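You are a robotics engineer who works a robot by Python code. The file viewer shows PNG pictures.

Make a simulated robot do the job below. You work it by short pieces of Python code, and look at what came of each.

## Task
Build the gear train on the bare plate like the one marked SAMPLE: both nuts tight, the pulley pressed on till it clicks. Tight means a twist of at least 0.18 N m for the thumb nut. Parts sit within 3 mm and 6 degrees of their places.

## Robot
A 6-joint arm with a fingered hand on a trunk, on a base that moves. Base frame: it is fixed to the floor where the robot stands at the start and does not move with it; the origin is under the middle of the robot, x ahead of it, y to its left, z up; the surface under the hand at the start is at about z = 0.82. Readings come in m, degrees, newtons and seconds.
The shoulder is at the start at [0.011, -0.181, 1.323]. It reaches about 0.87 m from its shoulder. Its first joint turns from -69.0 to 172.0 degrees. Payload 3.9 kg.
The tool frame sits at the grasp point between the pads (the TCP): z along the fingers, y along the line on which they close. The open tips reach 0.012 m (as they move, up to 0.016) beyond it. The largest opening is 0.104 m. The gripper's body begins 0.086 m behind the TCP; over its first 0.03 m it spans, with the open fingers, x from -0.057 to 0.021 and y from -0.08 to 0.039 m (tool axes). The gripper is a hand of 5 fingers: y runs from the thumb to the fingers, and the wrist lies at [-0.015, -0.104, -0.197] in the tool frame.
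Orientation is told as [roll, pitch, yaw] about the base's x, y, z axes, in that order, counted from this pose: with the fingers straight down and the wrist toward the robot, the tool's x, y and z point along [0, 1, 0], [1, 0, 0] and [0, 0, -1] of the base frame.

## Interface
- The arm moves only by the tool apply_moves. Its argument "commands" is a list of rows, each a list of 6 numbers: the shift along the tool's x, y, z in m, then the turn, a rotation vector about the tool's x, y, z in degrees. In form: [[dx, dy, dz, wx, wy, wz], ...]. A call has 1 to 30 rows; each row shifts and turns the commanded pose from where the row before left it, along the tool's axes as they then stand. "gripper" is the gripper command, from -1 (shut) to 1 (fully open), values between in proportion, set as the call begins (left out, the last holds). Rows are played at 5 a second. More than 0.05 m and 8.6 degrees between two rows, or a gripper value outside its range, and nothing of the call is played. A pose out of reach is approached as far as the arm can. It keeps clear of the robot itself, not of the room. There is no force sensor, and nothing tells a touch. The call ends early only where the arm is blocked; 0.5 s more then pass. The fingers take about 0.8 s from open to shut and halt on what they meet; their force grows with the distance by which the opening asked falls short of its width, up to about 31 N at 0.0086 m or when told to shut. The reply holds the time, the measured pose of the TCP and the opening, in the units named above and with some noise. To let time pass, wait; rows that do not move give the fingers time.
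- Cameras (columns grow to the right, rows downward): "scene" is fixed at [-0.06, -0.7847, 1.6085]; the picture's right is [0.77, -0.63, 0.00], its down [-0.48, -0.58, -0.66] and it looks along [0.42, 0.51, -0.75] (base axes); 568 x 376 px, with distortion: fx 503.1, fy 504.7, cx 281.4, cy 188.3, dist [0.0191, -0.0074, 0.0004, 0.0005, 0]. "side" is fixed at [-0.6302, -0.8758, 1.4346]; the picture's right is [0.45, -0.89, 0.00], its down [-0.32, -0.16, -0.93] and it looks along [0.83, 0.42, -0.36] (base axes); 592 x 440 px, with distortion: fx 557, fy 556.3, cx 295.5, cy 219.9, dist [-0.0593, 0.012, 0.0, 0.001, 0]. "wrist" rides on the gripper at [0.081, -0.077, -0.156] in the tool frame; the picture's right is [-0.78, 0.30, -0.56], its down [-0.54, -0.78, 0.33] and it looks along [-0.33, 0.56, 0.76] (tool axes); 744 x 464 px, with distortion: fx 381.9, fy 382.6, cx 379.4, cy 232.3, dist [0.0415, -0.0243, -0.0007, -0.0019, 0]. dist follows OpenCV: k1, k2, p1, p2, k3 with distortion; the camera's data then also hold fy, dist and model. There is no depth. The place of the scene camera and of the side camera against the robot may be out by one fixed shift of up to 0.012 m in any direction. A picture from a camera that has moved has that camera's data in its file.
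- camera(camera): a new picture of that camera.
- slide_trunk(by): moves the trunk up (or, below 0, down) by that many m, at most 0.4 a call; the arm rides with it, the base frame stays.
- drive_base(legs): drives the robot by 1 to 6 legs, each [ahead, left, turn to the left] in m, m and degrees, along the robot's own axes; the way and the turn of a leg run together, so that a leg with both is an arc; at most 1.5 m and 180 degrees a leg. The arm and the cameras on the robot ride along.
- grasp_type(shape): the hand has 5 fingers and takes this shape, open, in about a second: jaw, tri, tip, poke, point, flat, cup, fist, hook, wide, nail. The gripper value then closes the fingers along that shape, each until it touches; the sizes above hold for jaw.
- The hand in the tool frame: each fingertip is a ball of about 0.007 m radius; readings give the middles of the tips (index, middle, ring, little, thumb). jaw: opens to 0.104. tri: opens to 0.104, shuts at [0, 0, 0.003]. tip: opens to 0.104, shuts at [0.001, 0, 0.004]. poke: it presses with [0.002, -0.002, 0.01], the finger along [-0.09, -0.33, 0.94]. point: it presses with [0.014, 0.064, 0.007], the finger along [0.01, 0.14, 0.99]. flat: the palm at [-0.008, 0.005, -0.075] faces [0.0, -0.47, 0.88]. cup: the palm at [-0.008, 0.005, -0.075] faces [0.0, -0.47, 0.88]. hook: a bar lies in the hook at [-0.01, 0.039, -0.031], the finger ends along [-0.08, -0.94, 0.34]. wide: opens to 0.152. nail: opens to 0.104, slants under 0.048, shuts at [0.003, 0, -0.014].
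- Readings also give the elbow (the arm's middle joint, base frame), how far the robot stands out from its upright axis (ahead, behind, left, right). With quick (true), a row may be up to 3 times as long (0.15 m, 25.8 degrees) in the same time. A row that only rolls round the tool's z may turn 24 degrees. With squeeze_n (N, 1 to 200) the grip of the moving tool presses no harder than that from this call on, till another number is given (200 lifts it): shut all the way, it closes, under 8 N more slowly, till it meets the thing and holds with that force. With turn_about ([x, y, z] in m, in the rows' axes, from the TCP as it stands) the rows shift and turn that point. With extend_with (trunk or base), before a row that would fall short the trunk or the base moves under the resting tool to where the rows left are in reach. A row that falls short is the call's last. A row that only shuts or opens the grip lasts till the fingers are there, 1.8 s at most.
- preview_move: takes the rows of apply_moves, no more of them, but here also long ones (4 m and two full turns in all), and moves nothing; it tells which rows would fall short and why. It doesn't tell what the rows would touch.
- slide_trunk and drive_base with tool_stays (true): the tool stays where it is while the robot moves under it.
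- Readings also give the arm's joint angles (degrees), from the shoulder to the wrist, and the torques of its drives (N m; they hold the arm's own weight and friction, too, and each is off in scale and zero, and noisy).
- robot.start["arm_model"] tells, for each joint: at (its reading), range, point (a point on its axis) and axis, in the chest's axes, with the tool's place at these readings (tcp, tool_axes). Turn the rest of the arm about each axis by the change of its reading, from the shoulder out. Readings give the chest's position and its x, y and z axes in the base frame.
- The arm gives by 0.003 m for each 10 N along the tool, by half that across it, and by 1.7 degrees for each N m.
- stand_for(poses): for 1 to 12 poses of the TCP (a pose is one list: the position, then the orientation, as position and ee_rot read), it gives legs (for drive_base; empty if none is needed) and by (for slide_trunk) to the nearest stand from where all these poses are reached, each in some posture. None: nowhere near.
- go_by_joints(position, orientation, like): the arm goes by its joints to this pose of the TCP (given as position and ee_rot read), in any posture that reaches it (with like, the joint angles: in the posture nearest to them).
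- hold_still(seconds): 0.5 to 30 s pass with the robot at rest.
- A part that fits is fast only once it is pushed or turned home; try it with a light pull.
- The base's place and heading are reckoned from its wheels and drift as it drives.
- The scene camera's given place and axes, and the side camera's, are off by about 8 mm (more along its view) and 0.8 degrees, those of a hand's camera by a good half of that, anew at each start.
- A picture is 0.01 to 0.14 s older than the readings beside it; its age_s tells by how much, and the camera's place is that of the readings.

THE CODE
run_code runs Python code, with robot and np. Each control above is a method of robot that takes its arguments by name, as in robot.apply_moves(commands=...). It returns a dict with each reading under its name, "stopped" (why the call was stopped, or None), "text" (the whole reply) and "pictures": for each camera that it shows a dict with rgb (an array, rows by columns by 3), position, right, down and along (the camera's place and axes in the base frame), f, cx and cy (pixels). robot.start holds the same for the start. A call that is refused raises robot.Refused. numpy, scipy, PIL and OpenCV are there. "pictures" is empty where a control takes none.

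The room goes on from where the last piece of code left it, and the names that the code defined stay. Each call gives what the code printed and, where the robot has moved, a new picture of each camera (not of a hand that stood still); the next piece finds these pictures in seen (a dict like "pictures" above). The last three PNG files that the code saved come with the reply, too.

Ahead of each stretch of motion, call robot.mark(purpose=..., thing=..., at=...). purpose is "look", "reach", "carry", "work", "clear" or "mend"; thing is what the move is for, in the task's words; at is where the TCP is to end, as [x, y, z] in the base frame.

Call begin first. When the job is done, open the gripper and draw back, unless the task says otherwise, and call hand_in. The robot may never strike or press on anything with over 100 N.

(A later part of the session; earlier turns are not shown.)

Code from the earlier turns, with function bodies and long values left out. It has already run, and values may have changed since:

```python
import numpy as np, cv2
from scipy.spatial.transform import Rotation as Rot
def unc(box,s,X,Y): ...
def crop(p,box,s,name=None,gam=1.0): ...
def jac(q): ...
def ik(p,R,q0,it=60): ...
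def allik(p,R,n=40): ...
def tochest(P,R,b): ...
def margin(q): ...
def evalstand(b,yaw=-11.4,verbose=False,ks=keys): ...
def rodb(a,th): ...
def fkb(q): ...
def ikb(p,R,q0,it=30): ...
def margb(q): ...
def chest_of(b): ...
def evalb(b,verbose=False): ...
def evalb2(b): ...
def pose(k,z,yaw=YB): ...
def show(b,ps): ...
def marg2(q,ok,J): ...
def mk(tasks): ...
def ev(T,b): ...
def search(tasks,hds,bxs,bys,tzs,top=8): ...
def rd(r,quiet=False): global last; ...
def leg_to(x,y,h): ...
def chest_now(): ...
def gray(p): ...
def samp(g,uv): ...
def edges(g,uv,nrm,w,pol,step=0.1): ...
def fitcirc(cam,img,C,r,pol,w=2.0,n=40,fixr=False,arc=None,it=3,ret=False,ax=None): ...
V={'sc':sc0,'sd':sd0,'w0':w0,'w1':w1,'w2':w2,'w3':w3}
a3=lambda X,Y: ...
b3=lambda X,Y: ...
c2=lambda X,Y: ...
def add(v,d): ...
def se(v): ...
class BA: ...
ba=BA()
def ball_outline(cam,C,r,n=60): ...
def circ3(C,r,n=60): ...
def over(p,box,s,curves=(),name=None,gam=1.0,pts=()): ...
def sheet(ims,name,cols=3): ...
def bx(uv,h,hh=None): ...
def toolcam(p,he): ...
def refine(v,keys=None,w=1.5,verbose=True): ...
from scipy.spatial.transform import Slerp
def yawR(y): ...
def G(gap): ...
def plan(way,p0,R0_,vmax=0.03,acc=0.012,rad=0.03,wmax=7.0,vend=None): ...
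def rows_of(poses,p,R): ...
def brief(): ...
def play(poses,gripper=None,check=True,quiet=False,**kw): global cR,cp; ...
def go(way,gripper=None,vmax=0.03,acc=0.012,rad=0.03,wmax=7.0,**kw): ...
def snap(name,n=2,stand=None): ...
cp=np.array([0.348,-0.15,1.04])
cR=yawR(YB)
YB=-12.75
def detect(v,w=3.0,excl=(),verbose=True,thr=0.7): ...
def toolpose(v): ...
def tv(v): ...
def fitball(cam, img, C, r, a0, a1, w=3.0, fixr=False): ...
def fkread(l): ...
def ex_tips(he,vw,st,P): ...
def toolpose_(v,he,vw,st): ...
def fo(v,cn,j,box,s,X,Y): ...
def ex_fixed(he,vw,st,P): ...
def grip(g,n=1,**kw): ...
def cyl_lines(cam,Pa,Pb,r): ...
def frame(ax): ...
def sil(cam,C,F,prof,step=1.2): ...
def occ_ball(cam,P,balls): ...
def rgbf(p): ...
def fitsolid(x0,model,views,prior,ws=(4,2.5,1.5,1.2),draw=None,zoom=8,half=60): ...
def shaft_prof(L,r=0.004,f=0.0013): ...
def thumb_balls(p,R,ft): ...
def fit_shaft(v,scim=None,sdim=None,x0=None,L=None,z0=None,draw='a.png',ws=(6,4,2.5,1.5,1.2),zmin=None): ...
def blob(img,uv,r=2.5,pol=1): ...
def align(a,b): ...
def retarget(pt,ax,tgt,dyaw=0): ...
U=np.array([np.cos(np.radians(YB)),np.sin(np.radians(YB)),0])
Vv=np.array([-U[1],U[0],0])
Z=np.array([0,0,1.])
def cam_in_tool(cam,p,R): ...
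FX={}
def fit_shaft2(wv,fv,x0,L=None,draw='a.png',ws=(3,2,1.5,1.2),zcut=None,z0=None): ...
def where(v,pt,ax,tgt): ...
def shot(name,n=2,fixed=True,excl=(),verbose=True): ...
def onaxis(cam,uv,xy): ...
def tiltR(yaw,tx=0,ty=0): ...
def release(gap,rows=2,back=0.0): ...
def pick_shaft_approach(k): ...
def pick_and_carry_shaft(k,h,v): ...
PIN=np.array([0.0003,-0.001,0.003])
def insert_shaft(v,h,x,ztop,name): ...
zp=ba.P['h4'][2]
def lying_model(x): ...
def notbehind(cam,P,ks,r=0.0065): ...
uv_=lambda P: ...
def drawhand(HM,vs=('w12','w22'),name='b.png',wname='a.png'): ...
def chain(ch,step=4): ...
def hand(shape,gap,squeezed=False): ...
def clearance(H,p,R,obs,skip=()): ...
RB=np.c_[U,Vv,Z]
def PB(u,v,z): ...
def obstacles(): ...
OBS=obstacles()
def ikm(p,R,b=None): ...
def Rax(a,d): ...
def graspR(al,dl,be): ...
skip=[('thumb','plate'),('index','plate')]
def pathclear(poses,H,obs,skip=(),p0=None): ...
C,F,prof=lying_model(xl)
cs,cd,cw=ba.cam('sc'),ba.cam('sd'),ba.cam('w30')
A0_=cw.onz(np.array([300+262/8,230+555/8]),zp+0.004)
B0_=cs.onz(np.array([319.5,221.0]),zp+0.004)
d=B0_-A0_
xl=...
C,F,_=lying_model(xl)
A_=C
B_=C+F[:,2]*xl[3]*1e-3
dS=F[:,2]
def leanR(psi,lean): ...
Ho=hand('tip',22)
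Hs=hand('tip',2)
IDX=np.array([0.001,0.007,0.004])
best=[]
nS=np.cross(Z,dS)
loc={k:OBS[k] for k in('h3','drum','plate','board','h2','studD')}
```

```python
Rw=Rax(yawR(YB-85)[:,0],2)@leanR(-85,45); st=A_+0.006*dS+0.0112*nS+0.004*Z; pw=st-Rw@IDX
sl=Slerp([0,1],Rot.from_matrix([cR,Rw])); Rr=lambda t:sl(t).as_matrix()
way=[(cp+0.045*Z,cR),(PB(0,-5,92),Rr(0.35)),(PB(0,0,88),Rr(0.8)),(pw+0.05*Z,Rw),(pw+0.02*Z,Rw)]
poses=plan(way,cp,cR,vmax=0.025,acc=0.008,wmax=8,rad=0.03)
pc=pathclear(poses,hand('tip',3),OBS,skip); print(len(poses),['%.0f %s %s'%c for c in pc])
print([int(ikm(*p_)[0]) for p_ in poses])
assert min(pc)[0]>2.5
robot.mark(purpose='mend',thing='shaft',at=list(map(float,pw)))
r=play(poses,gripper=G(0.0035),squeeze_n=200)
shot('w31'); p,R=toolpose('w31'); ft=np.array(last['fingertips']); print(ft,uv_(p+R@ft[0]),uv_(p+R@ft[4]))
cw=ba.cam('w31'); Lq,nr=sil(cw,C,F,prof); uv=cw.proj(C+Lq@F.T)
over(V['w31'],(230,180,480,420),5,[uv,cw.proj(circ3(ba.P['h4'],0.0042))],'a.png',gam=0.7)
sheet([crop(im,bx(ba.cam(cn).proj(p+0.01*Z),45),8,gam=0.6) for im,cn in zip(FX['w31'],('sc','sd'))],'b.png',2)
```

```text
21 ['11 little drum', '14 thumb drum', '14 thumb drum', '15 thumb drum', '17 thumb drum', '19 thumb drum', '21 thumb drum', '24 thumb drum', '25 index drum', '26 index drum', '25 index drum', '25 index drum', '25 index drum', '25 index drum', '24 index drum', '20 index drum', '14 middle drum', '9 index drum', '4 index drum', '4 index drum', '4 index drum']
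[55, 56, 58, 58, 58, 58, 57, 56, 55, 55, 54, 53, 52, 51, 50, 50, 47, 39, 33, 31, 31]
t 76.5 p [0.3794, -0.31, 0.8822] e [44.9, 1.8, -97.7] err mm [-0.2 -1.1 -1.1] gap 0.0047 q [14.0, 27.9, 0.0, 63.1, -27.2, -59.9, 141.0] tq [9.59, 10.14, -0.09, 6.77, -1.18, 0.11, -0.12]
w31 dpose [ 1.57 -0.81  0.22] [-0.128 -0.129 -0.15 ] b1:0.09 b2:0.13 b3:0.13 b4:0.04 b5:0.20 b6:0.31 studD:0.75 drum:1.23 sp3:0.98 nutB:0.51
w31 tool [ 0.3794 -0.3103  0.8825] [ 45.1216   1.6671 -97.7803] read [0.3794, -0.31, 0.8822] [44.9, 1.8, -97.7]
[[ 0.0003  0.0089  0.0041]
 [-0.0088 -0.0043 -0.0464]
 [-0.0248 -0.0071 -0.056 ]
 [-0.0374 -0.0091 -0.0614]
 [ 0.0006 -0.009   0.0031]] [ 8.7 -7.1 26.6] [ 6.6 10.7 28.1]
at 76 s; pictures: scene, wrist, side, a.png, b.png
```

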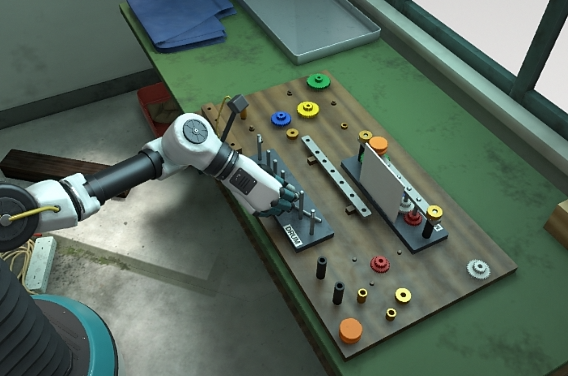

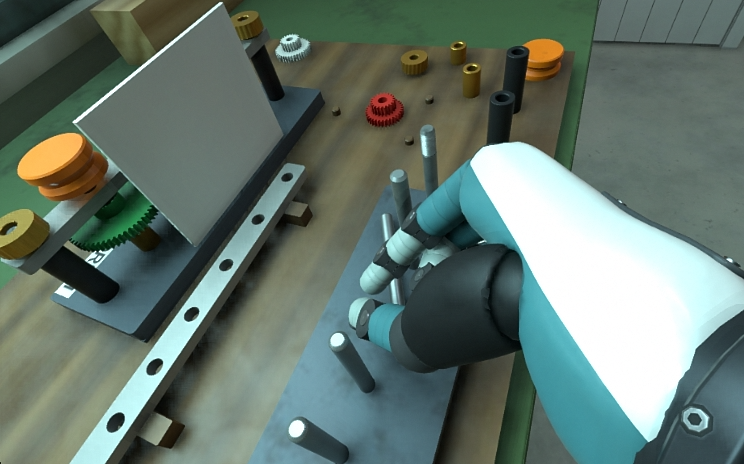

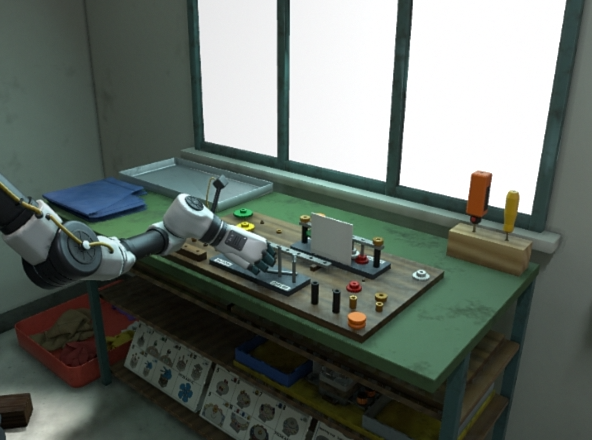

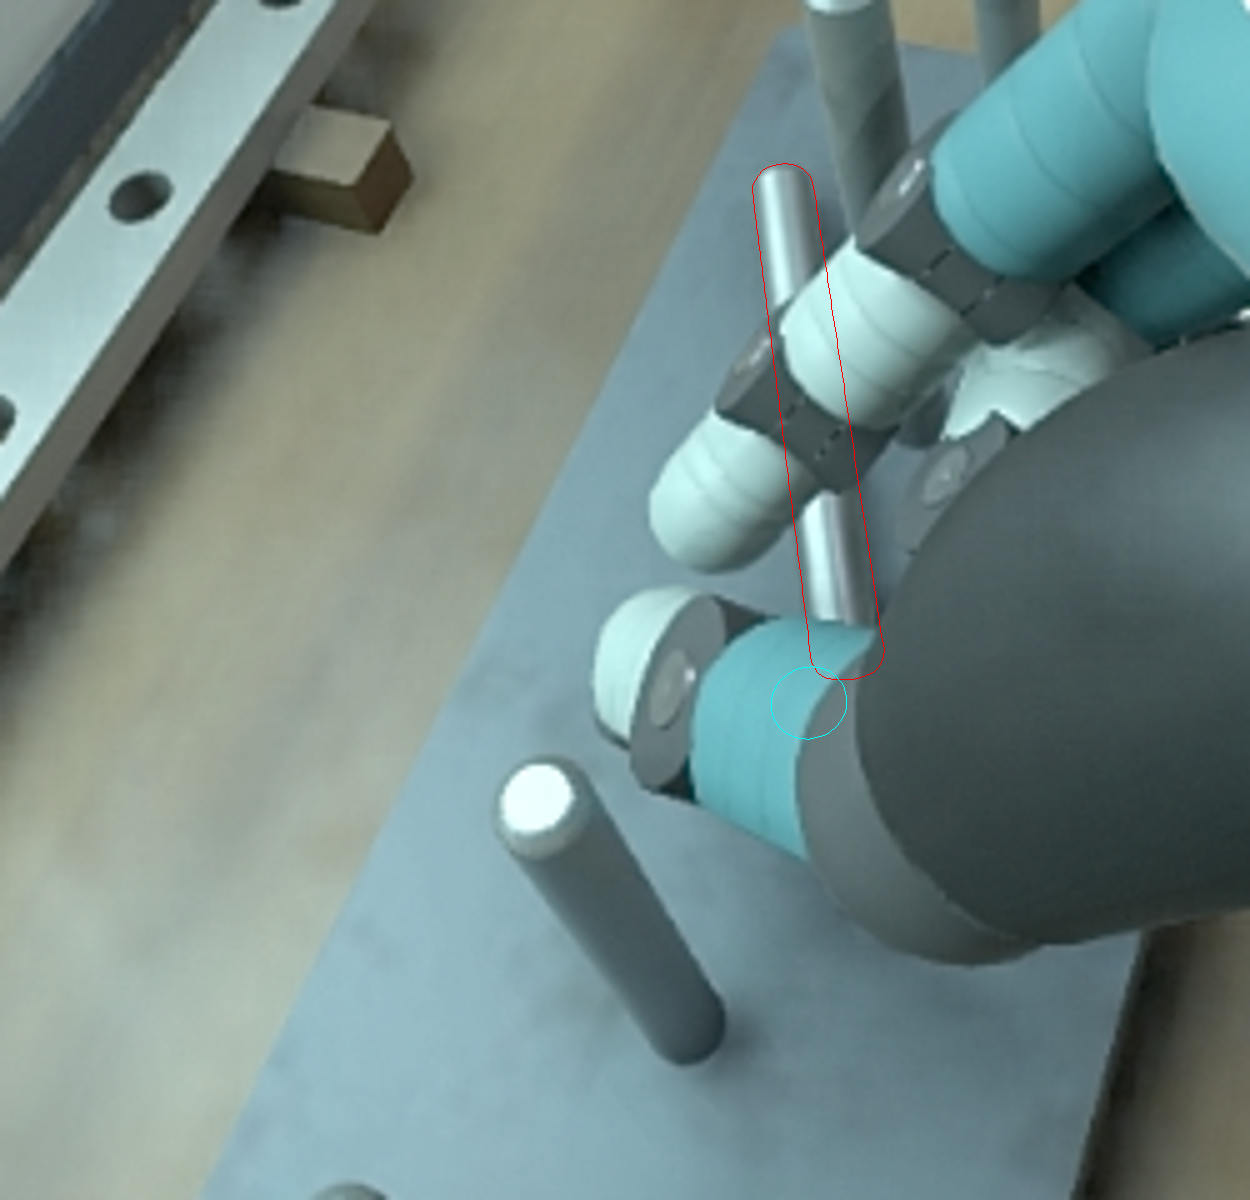

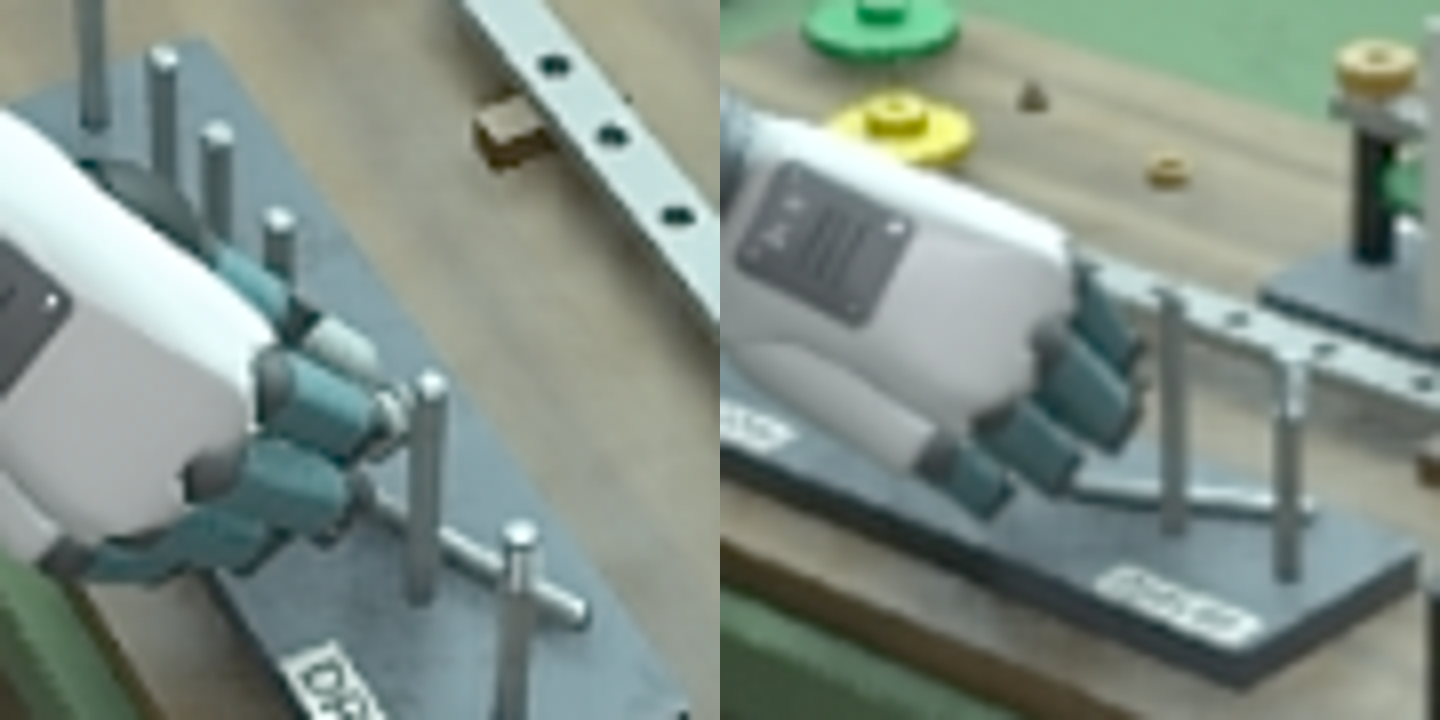

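```python
pI=p+R@ft[0]; off=cp-pI
tg=PB(10,-5,8.6)
r=play([(tg+off+h*Z,cR) for h in (0.013,0.007,0.003,0.0005)]+[(PB(u,v,8.6)+off,cR) for u,v in((9,-5.3),(6,-6),(2,-7),(-2,-7.8),(-5,-8.5))],check=False)
def lookshaft(name,xg=None):
    shot(name,verbose=False); p,R=toolpose(name); ft=np.array(last['fingertips']); print('tips',uv_(p+R@ft[0]),uv_(p+R@ft[4]),'lag',np.round((p-cp)*1e3,1))
    cw=ba.cam(name); cv=[cw.proj(circ3(ba.P['h4'],0.0042))]
    if xg is not None: C,F,prof=lying_model(xg); Lq,nr=sil(cw,C,F,prof); cv.append(cw.proj(C+Lq@F.T))
    over(V[name],(230,170,480,400),5,cv,'a.png',gam=0.7)
    sheet([crop(im,bx(ba.cam(cn).proj(PB(0,-20,15)),45),8,gam=0.6) for im,cn in zip(FX[name],('sc','sd'))],'b.png',2)
lookshaft('w32',xl)
```

```text
t 78.7 p [0.3654, -0.3075, 0.8641] e [45.0, 1.8, -97.6] err mm [-0.5 -0.2 -1.1] gap 0.0047 q [11.6, 27.2, 0.0, 63.1, -28.6, -58.7, 143.4] tq [9.91, 9.5, 0.35, 6.24, -1.2, 0.01, -0.06]
w32 tool [ 0.3657 -0.3088  0.8644] [ 45.0503   1.8475 -97.5962] read [0.3654, -0.3075, 0.8641] [45.0, 1.8, -97.6]
tips [-5.  -8.6  8.5] [-7.1  9.1 10. ] lag [-0.2 -1.5 -0.8]
at 79 s; pictures: scene, wrist, side, a.png, b.png
```

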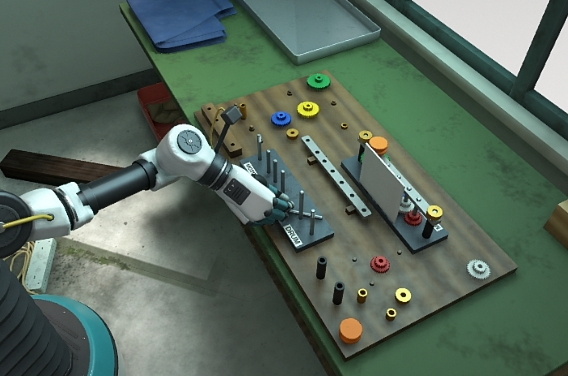

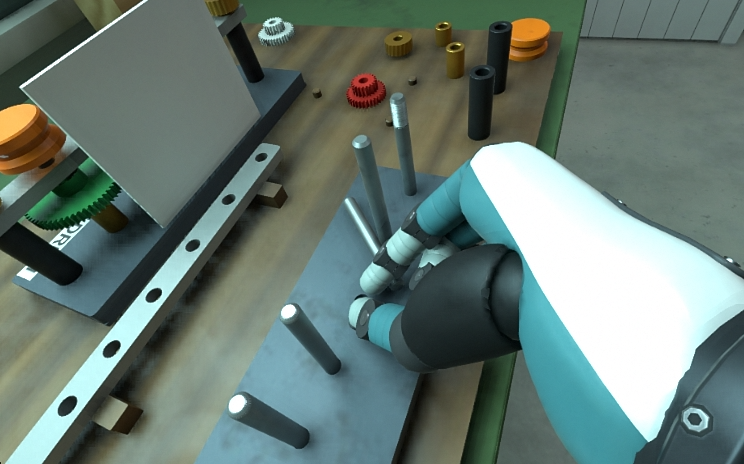

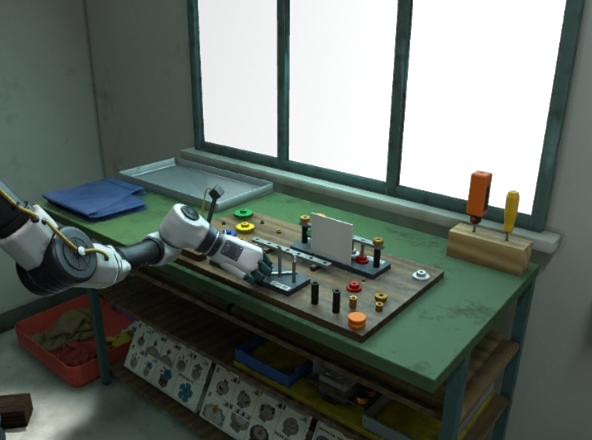

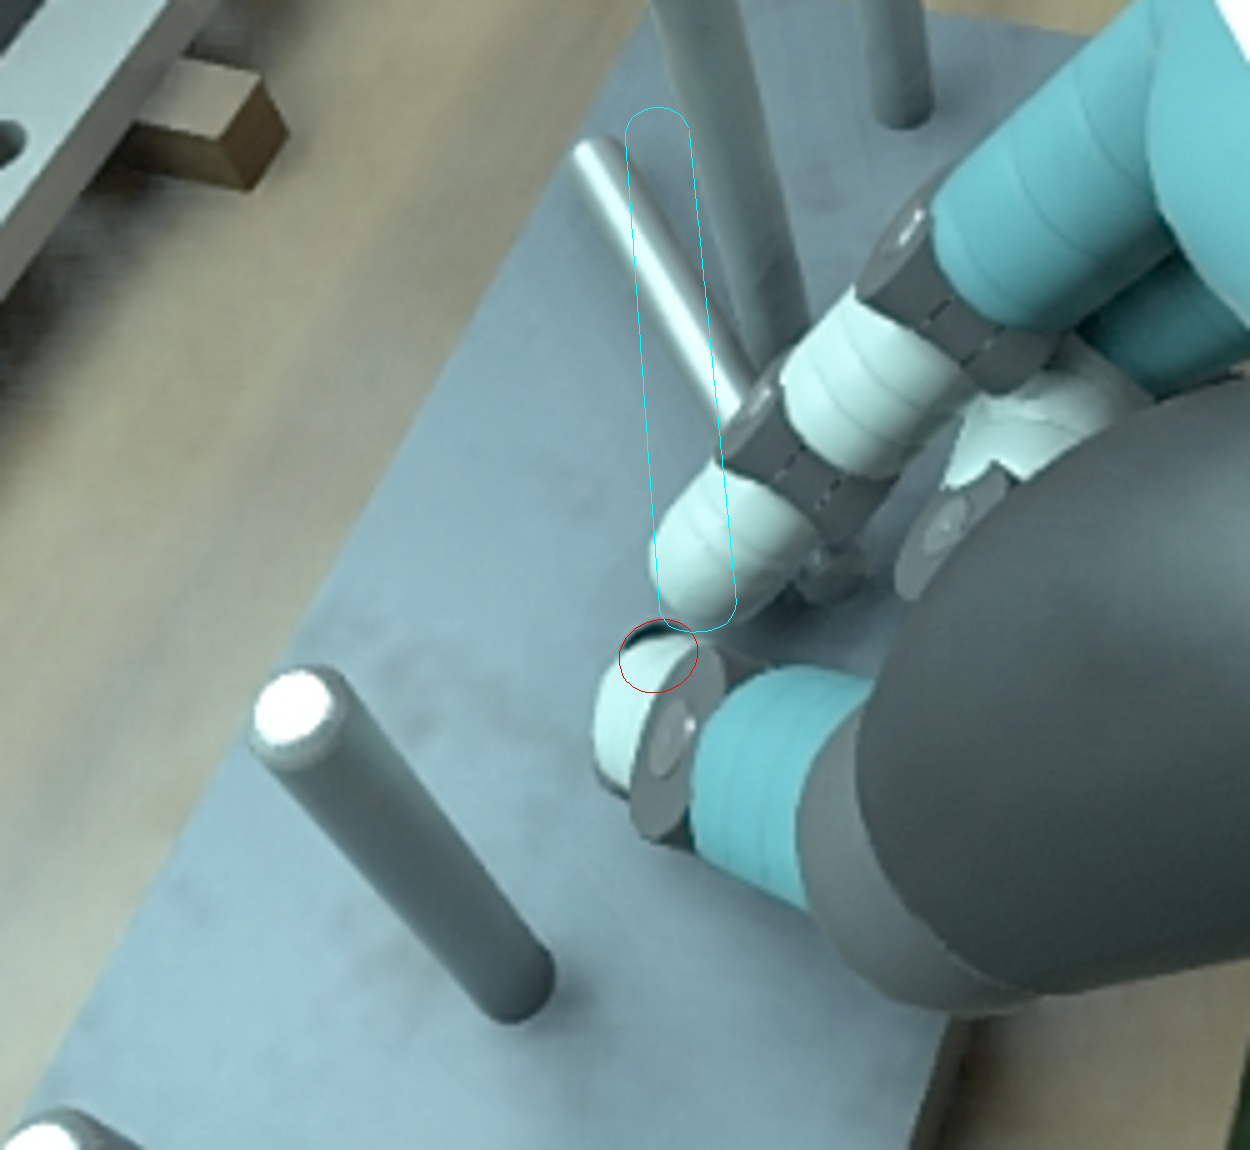

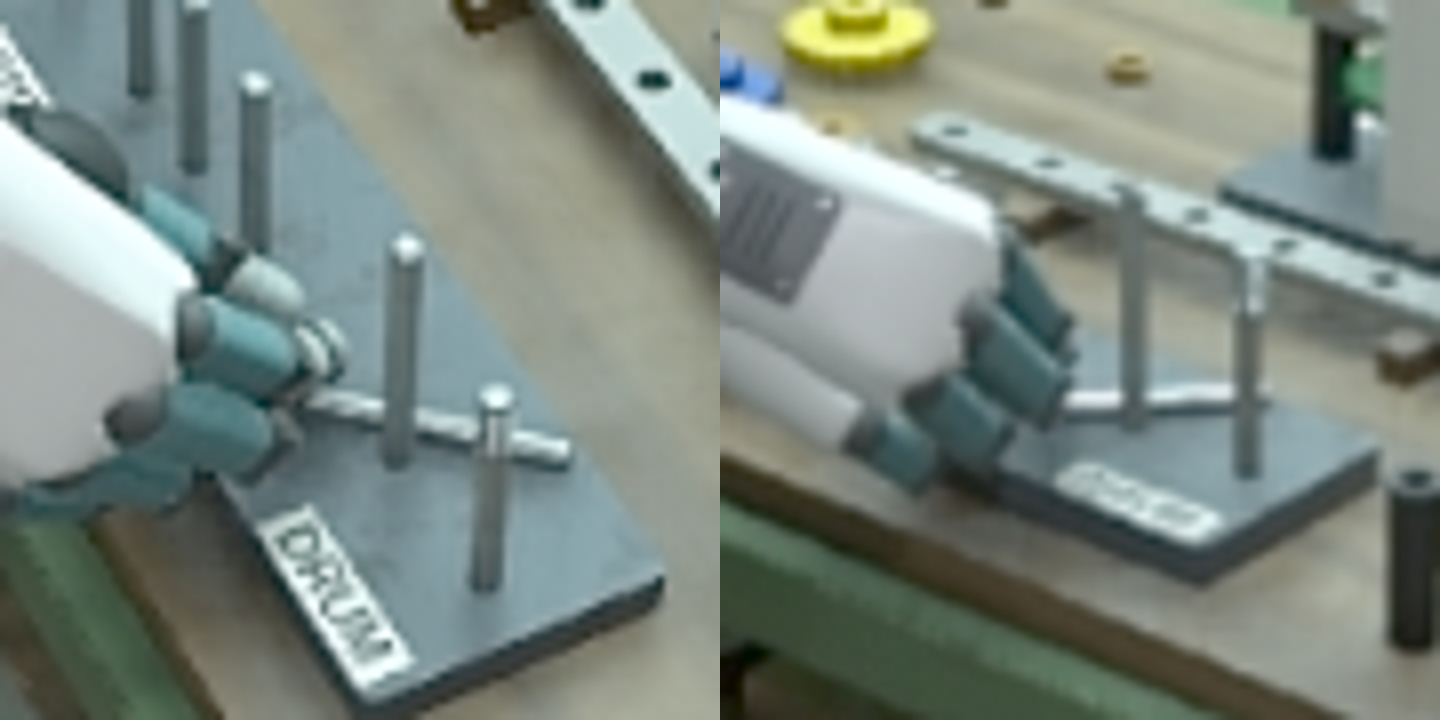

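```python
cw=ba.cam('w32'); a_=cw.onz(unc((230,170),5,838,578),zp+0.004); b_=cw.onz(unc((230,170),5,598,160),zp+0.004); print(uv_(a_),uv_(b_),np.linalg.norm(a_-b_))
r=play([(PB(u,v,8.6)+off,cR) for u,v in((-6.5,-10),(-9,-13),(-11.5,-16.5),(-13.5,-20),(-14.5,-22))],check=False)
lookshaft('w33')
```

```text
[-16.1 -12.2   4. ] [ 33.4 -58.3   4. ] 0.0676077200801959
t 80.2 p [0.3538, -0.3181, 0.8642] e [45.0, 1.8, -97.6] err mm [ 0.1  0.3 -1. ] gap 0.0047 q [8.6, 28.8, 0.0, 66.0, -26.8, -59.1, 143.9] tq [9.23, 10.31, 0.51, 5.52, -1.12, 0.08, -0.02]
w33 tool [ 0.3537 -0.319   0.8642] [ 45.2122   1.6348 -97.761 ] read [0.3538, -0.3181, 0.8642] [45.0, 1.8, -97.6]
tips [-14.8 -20.9   9.4] [-16.5  -3.4   9.8] lag [ 0.1 -0.6 -1. ]
at 80 s; pictures: scene, wrist, side, a.png, b.png
```

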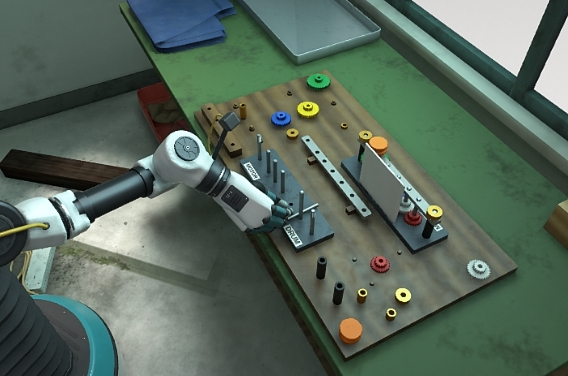

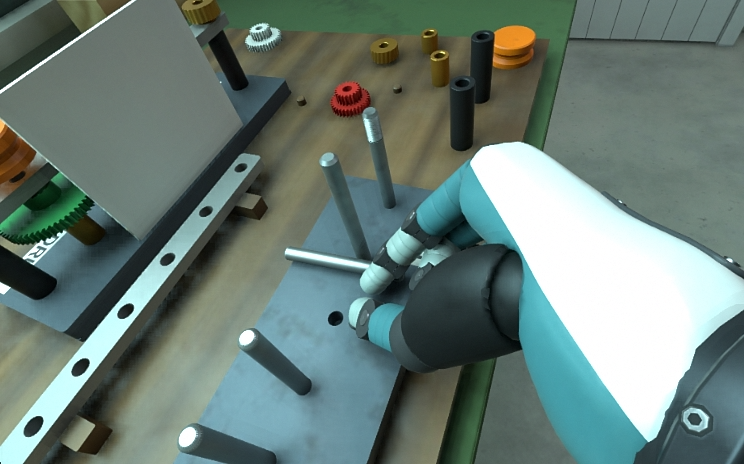

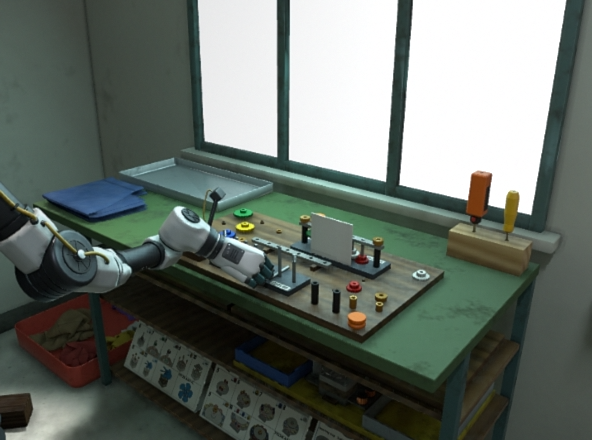

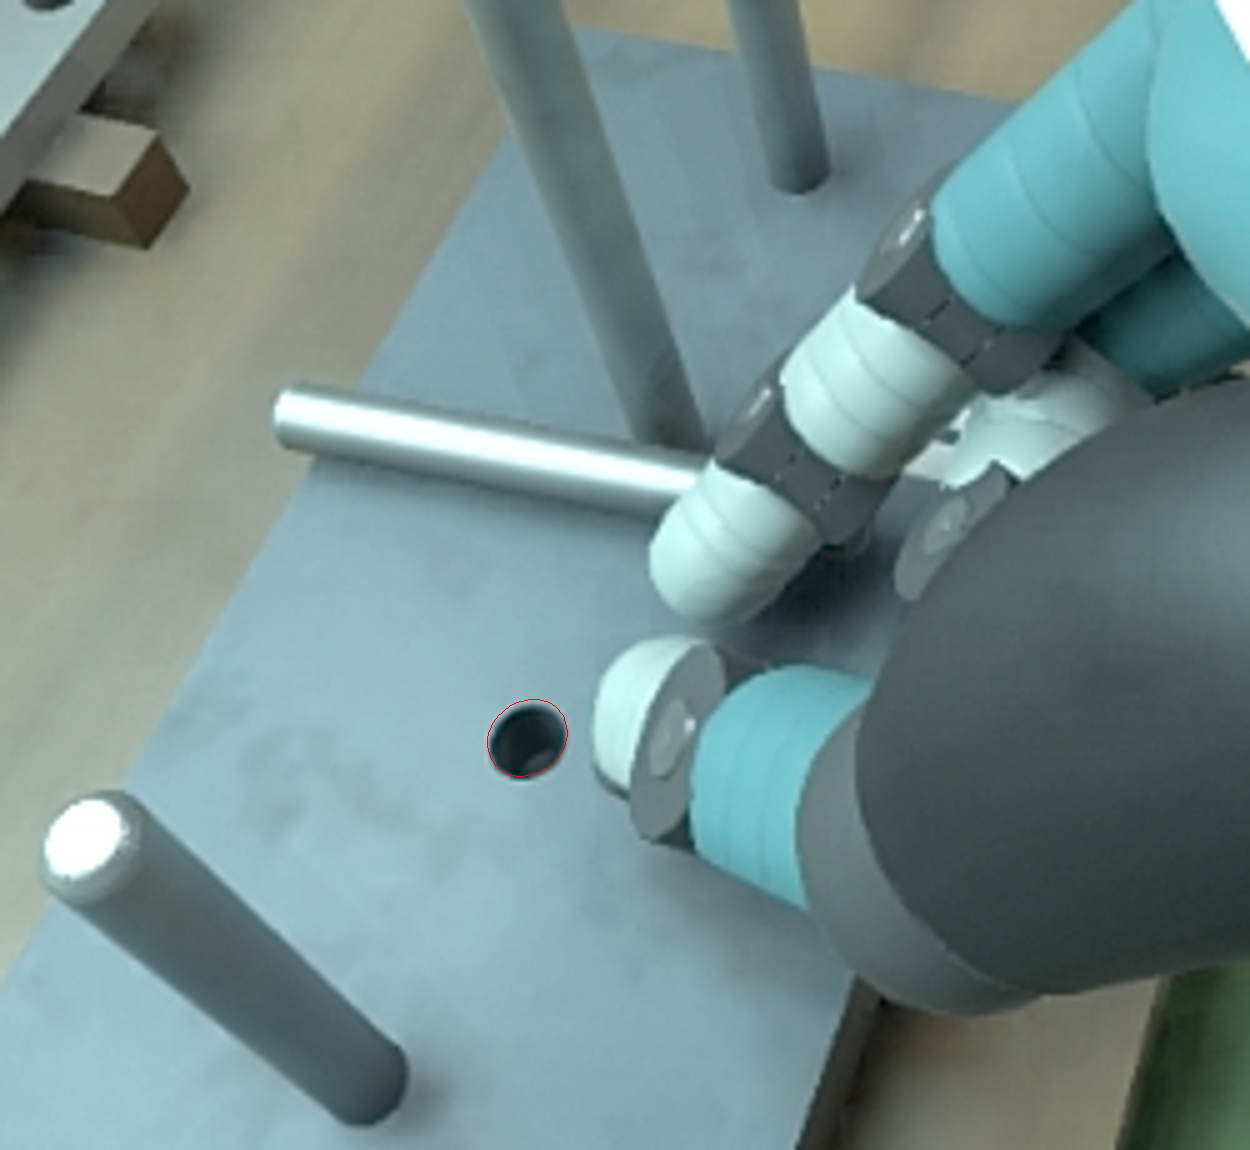

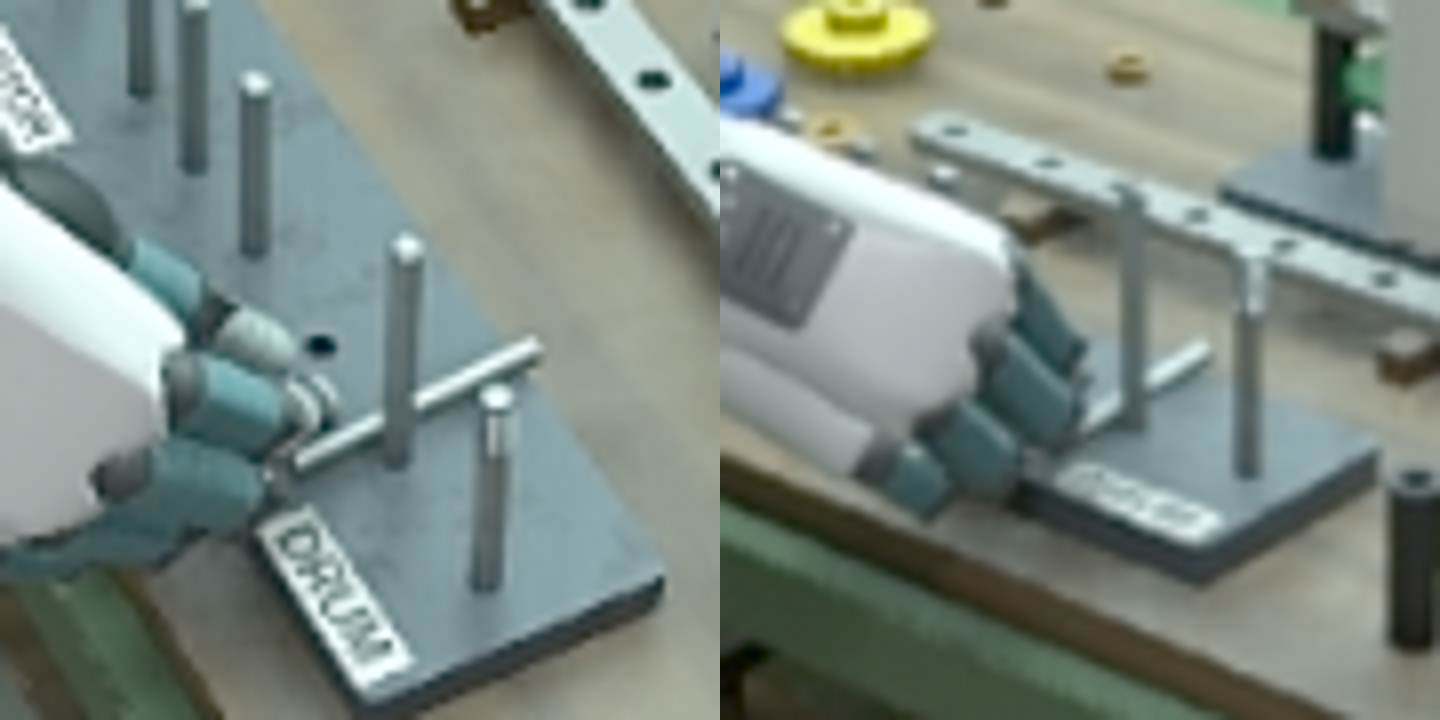

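```python
def fit_lying(v,a_,b_,wmask,draw='c.png'):
    global xl,A_,B_,dS
    d=b_-a_; cs,cd,cw=ba.cam('sc'),ba.cam('sd'),ba.cam(v); b0=b_-d/np.linalg.norm(d)*0.0697
    xl=np.r_[b0[:2]*1e3,np.degrees(np.arctan2(d[1],d[0])),69.7]
    xl,sdl,e=fitsolid(xl,lying_model,[(cw,V[v],wmask,0.4,1),(cs,FX[v][0],lambda L,P:notbehind(cs,P,['drum','studD'])&(L[:,2]>0.012),0.8,0.4)],lambda x:np.array([(x[3]-69.7)/0.2]),ws=(3,2,1.5),draw=draw,zoom=5,half=70)
    C,F,_=lying_model(xl); A_=C; B_=C+F[:,2]*xl[3]*1e-3; dS=F[:,2]; print(xl,uv_(A_),uv_(B_))
cw=ba.cam('w33'); fit_lying('w33',cw.onz(unc((230,170),5,700,488),zp+0.004),cw.onz(unc((230,170),5,285,418),zp+0.004),lambda L,P:L[:,2]>0.022)
p,R=toolpose('w33'); MID=np.array([0.0005,-0.0003,0.0035]); off=cp-(p+R@MID)
Hg=hand('tip',15); tg=A_+0.008*dS+0.0046*Z; print(clearance(Hg,tg-R@MID,R,OBS,skip)[:2])
robot.mark(purpose='mend',thing='shaft',at=list(map(float,tg+off)))
play([(cp+0.005*Z+0.001*Vv,cR),(cp+0.011*Z,cR)],check=False,quiet=True)
r=go([(tg+off+0.012*Z,cR),(tg+off,cR)],gripper=G(0.016),vmax=0.008,acc=0.004,rad=0.005)
lookshaft('w34',xl)
```

```text
[ 341.5276 -338.3719   -4.6201   69.7   ] [-26.  -34.3   4. ] [ 43.  -24.4   4. ]
[(8.32022099380076, 'index', 'drum'), (14.34616210255825, 'ring', 'plate')]
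t 82.8 p [0.347, -0.339, 0.8651] e [45.0, 1.8, -97.6] err mm [ 0.4 -0.6  0.5] gap 0.0173 q [6.5, 31.3, 0.0, 66.6, -24.3, -58.0, 144.5] tq [7.08, 10.84, 0.62, 6.57, -1.09, 0.03, -0.06]
w34 tool [ 0.3465 -0.3389  0.8646] [ 45.2438   1.6855 -97.7349] read [0.347, -0.339, 0.8651] [45.0, 1.8, -97.6]
tips [-16.5 -47.9   8.9] [-19.9 -17.7  10.7] lag [-0.1 -0.5 -0. ]
at 83 s; pictures: scene, wrist, side, c.png, a.png, b.png
```

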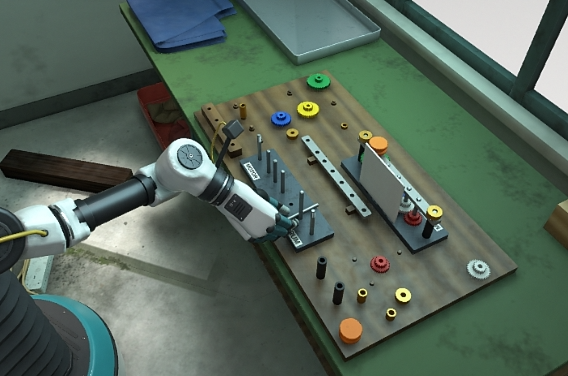

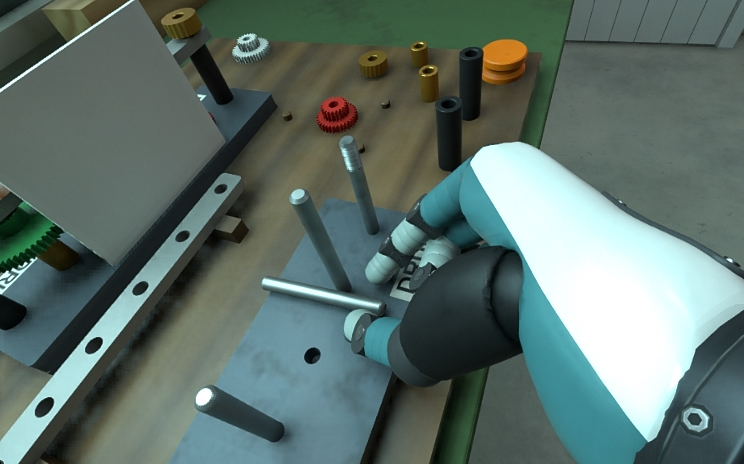

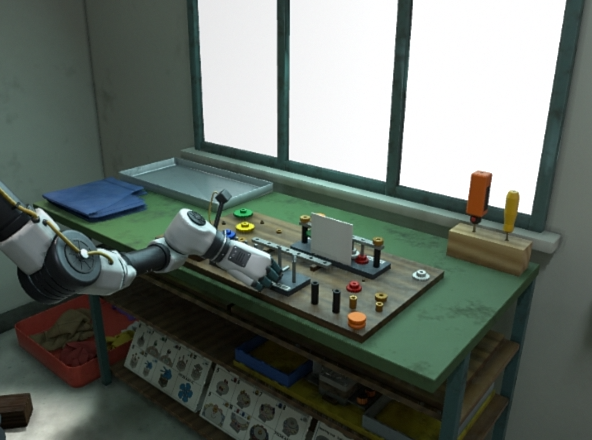

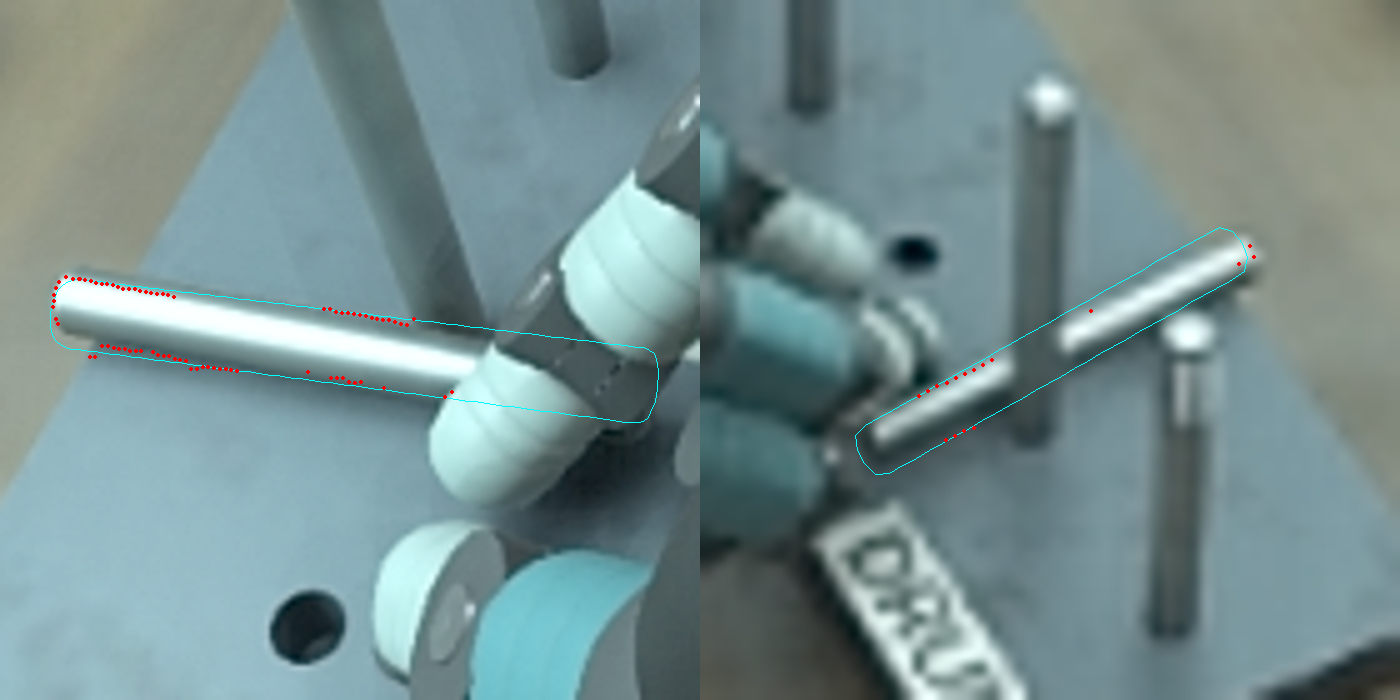

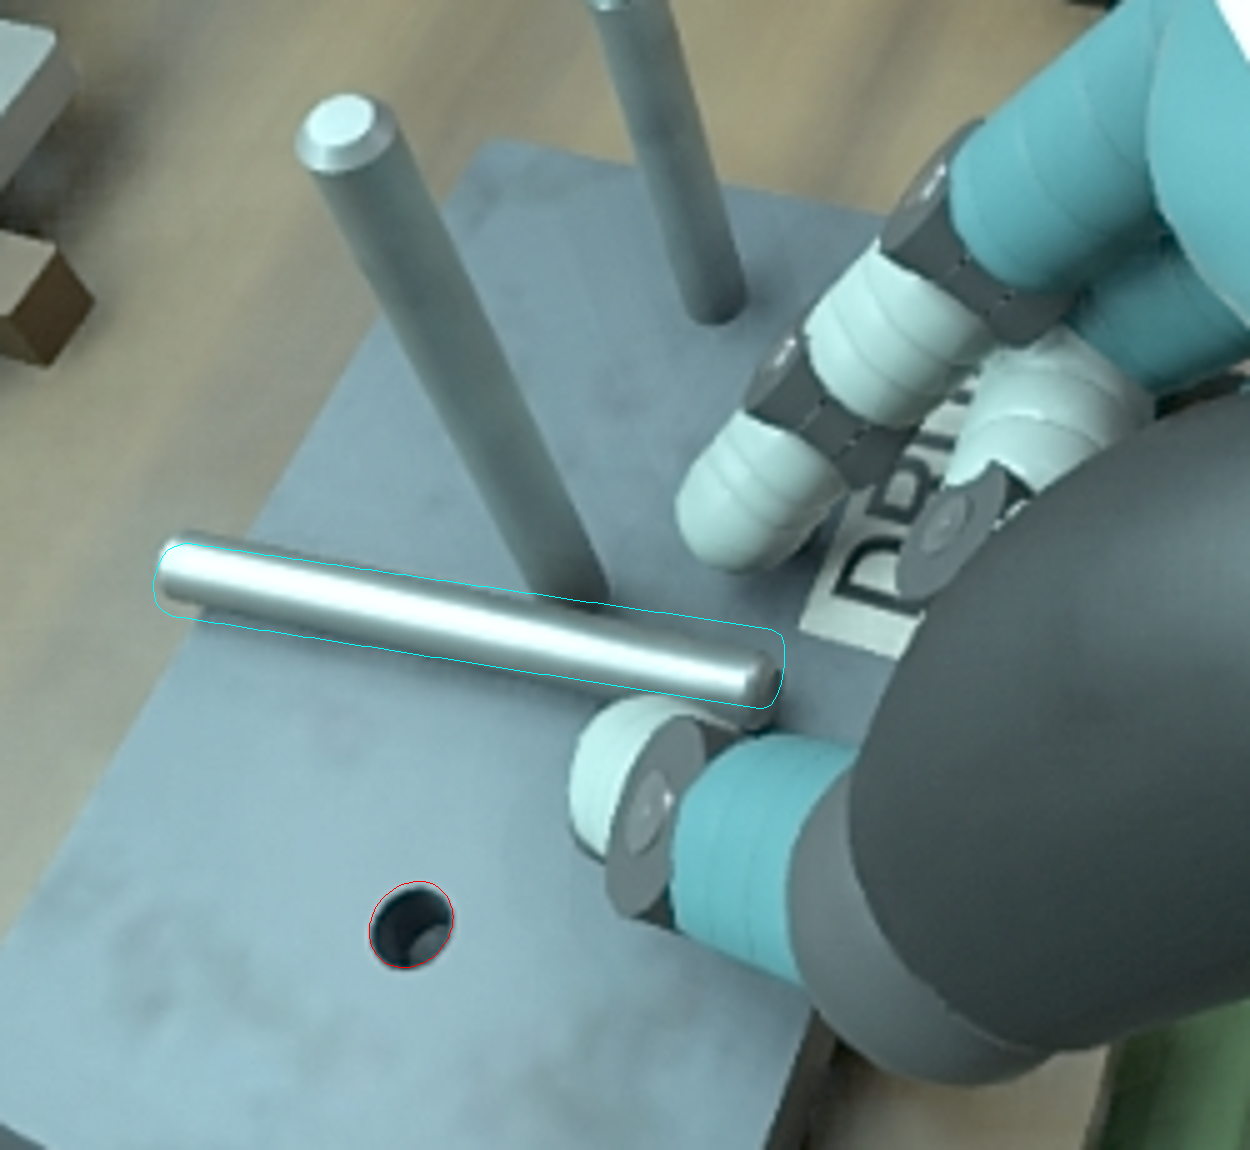

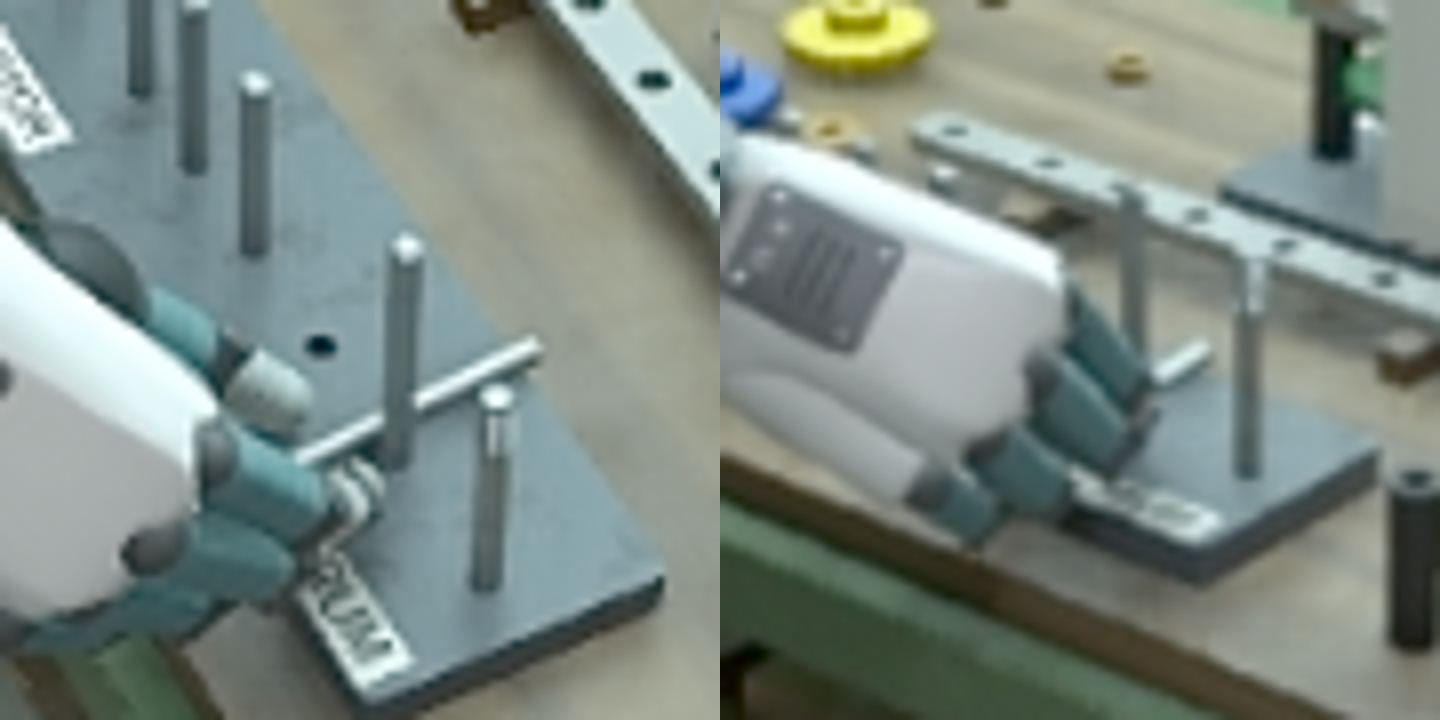

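```python
play([(cp+0.003*U+0.0018*Vv-0.0013*Z,cR)],check=False,quiet=True)
r=grip(G(0.003),squeeze_n=6)
p0=cp.copy()
r=go([(p0-0.034*U+0.006*Vv,cR)],vmax=0.007,acc=0.003,check=False)
lookshaft('w35',xl)
```

```text
t 84.5 p [0.3484, -0.3361, 0.8637] e [45.0, 1.8, -97.6] err mm [-1.5  1.2  0.4] gap 0.0068 q [7.4, 30.9, 0.0, 65.5, -24.9, -57.6, 144.4] tq [8.42, 10.25, 0.0, 5.76, -1.19, -0.03, -0.02]
tips [0.0023, 0.0076, 0.0028] [-0.0089, -0.0043, -0.0507] [0.0, -0.0087, 0.0017] None
t 87.2 p [0.3185, -0.3239, 0.8644] e [45.0, 1.8, -97.6] err mm [0.4 0.  1.1] gap 0.0041 q [0.3, 31.0, 0.0, 74.9, -24.5, -62.0, 146.3] tq [6.86, 9.86, 0.56, 5.53, -1.12, -0.09, -0.04]
w35 tool [ 0.318  -0.3244  0.8644] [ 45.0253   1.7905 -97.6471] read [0.3185, -0.3239, 0.8644] [45.0, 1.8, -97.6]
tips [-48.6 -32.2   9.1] [-50.6 -18.9  10.2] lag [-0.1 -0.4  1.1]
at 87 s; pictures: scene, wrist, side, a.png, b.png
```

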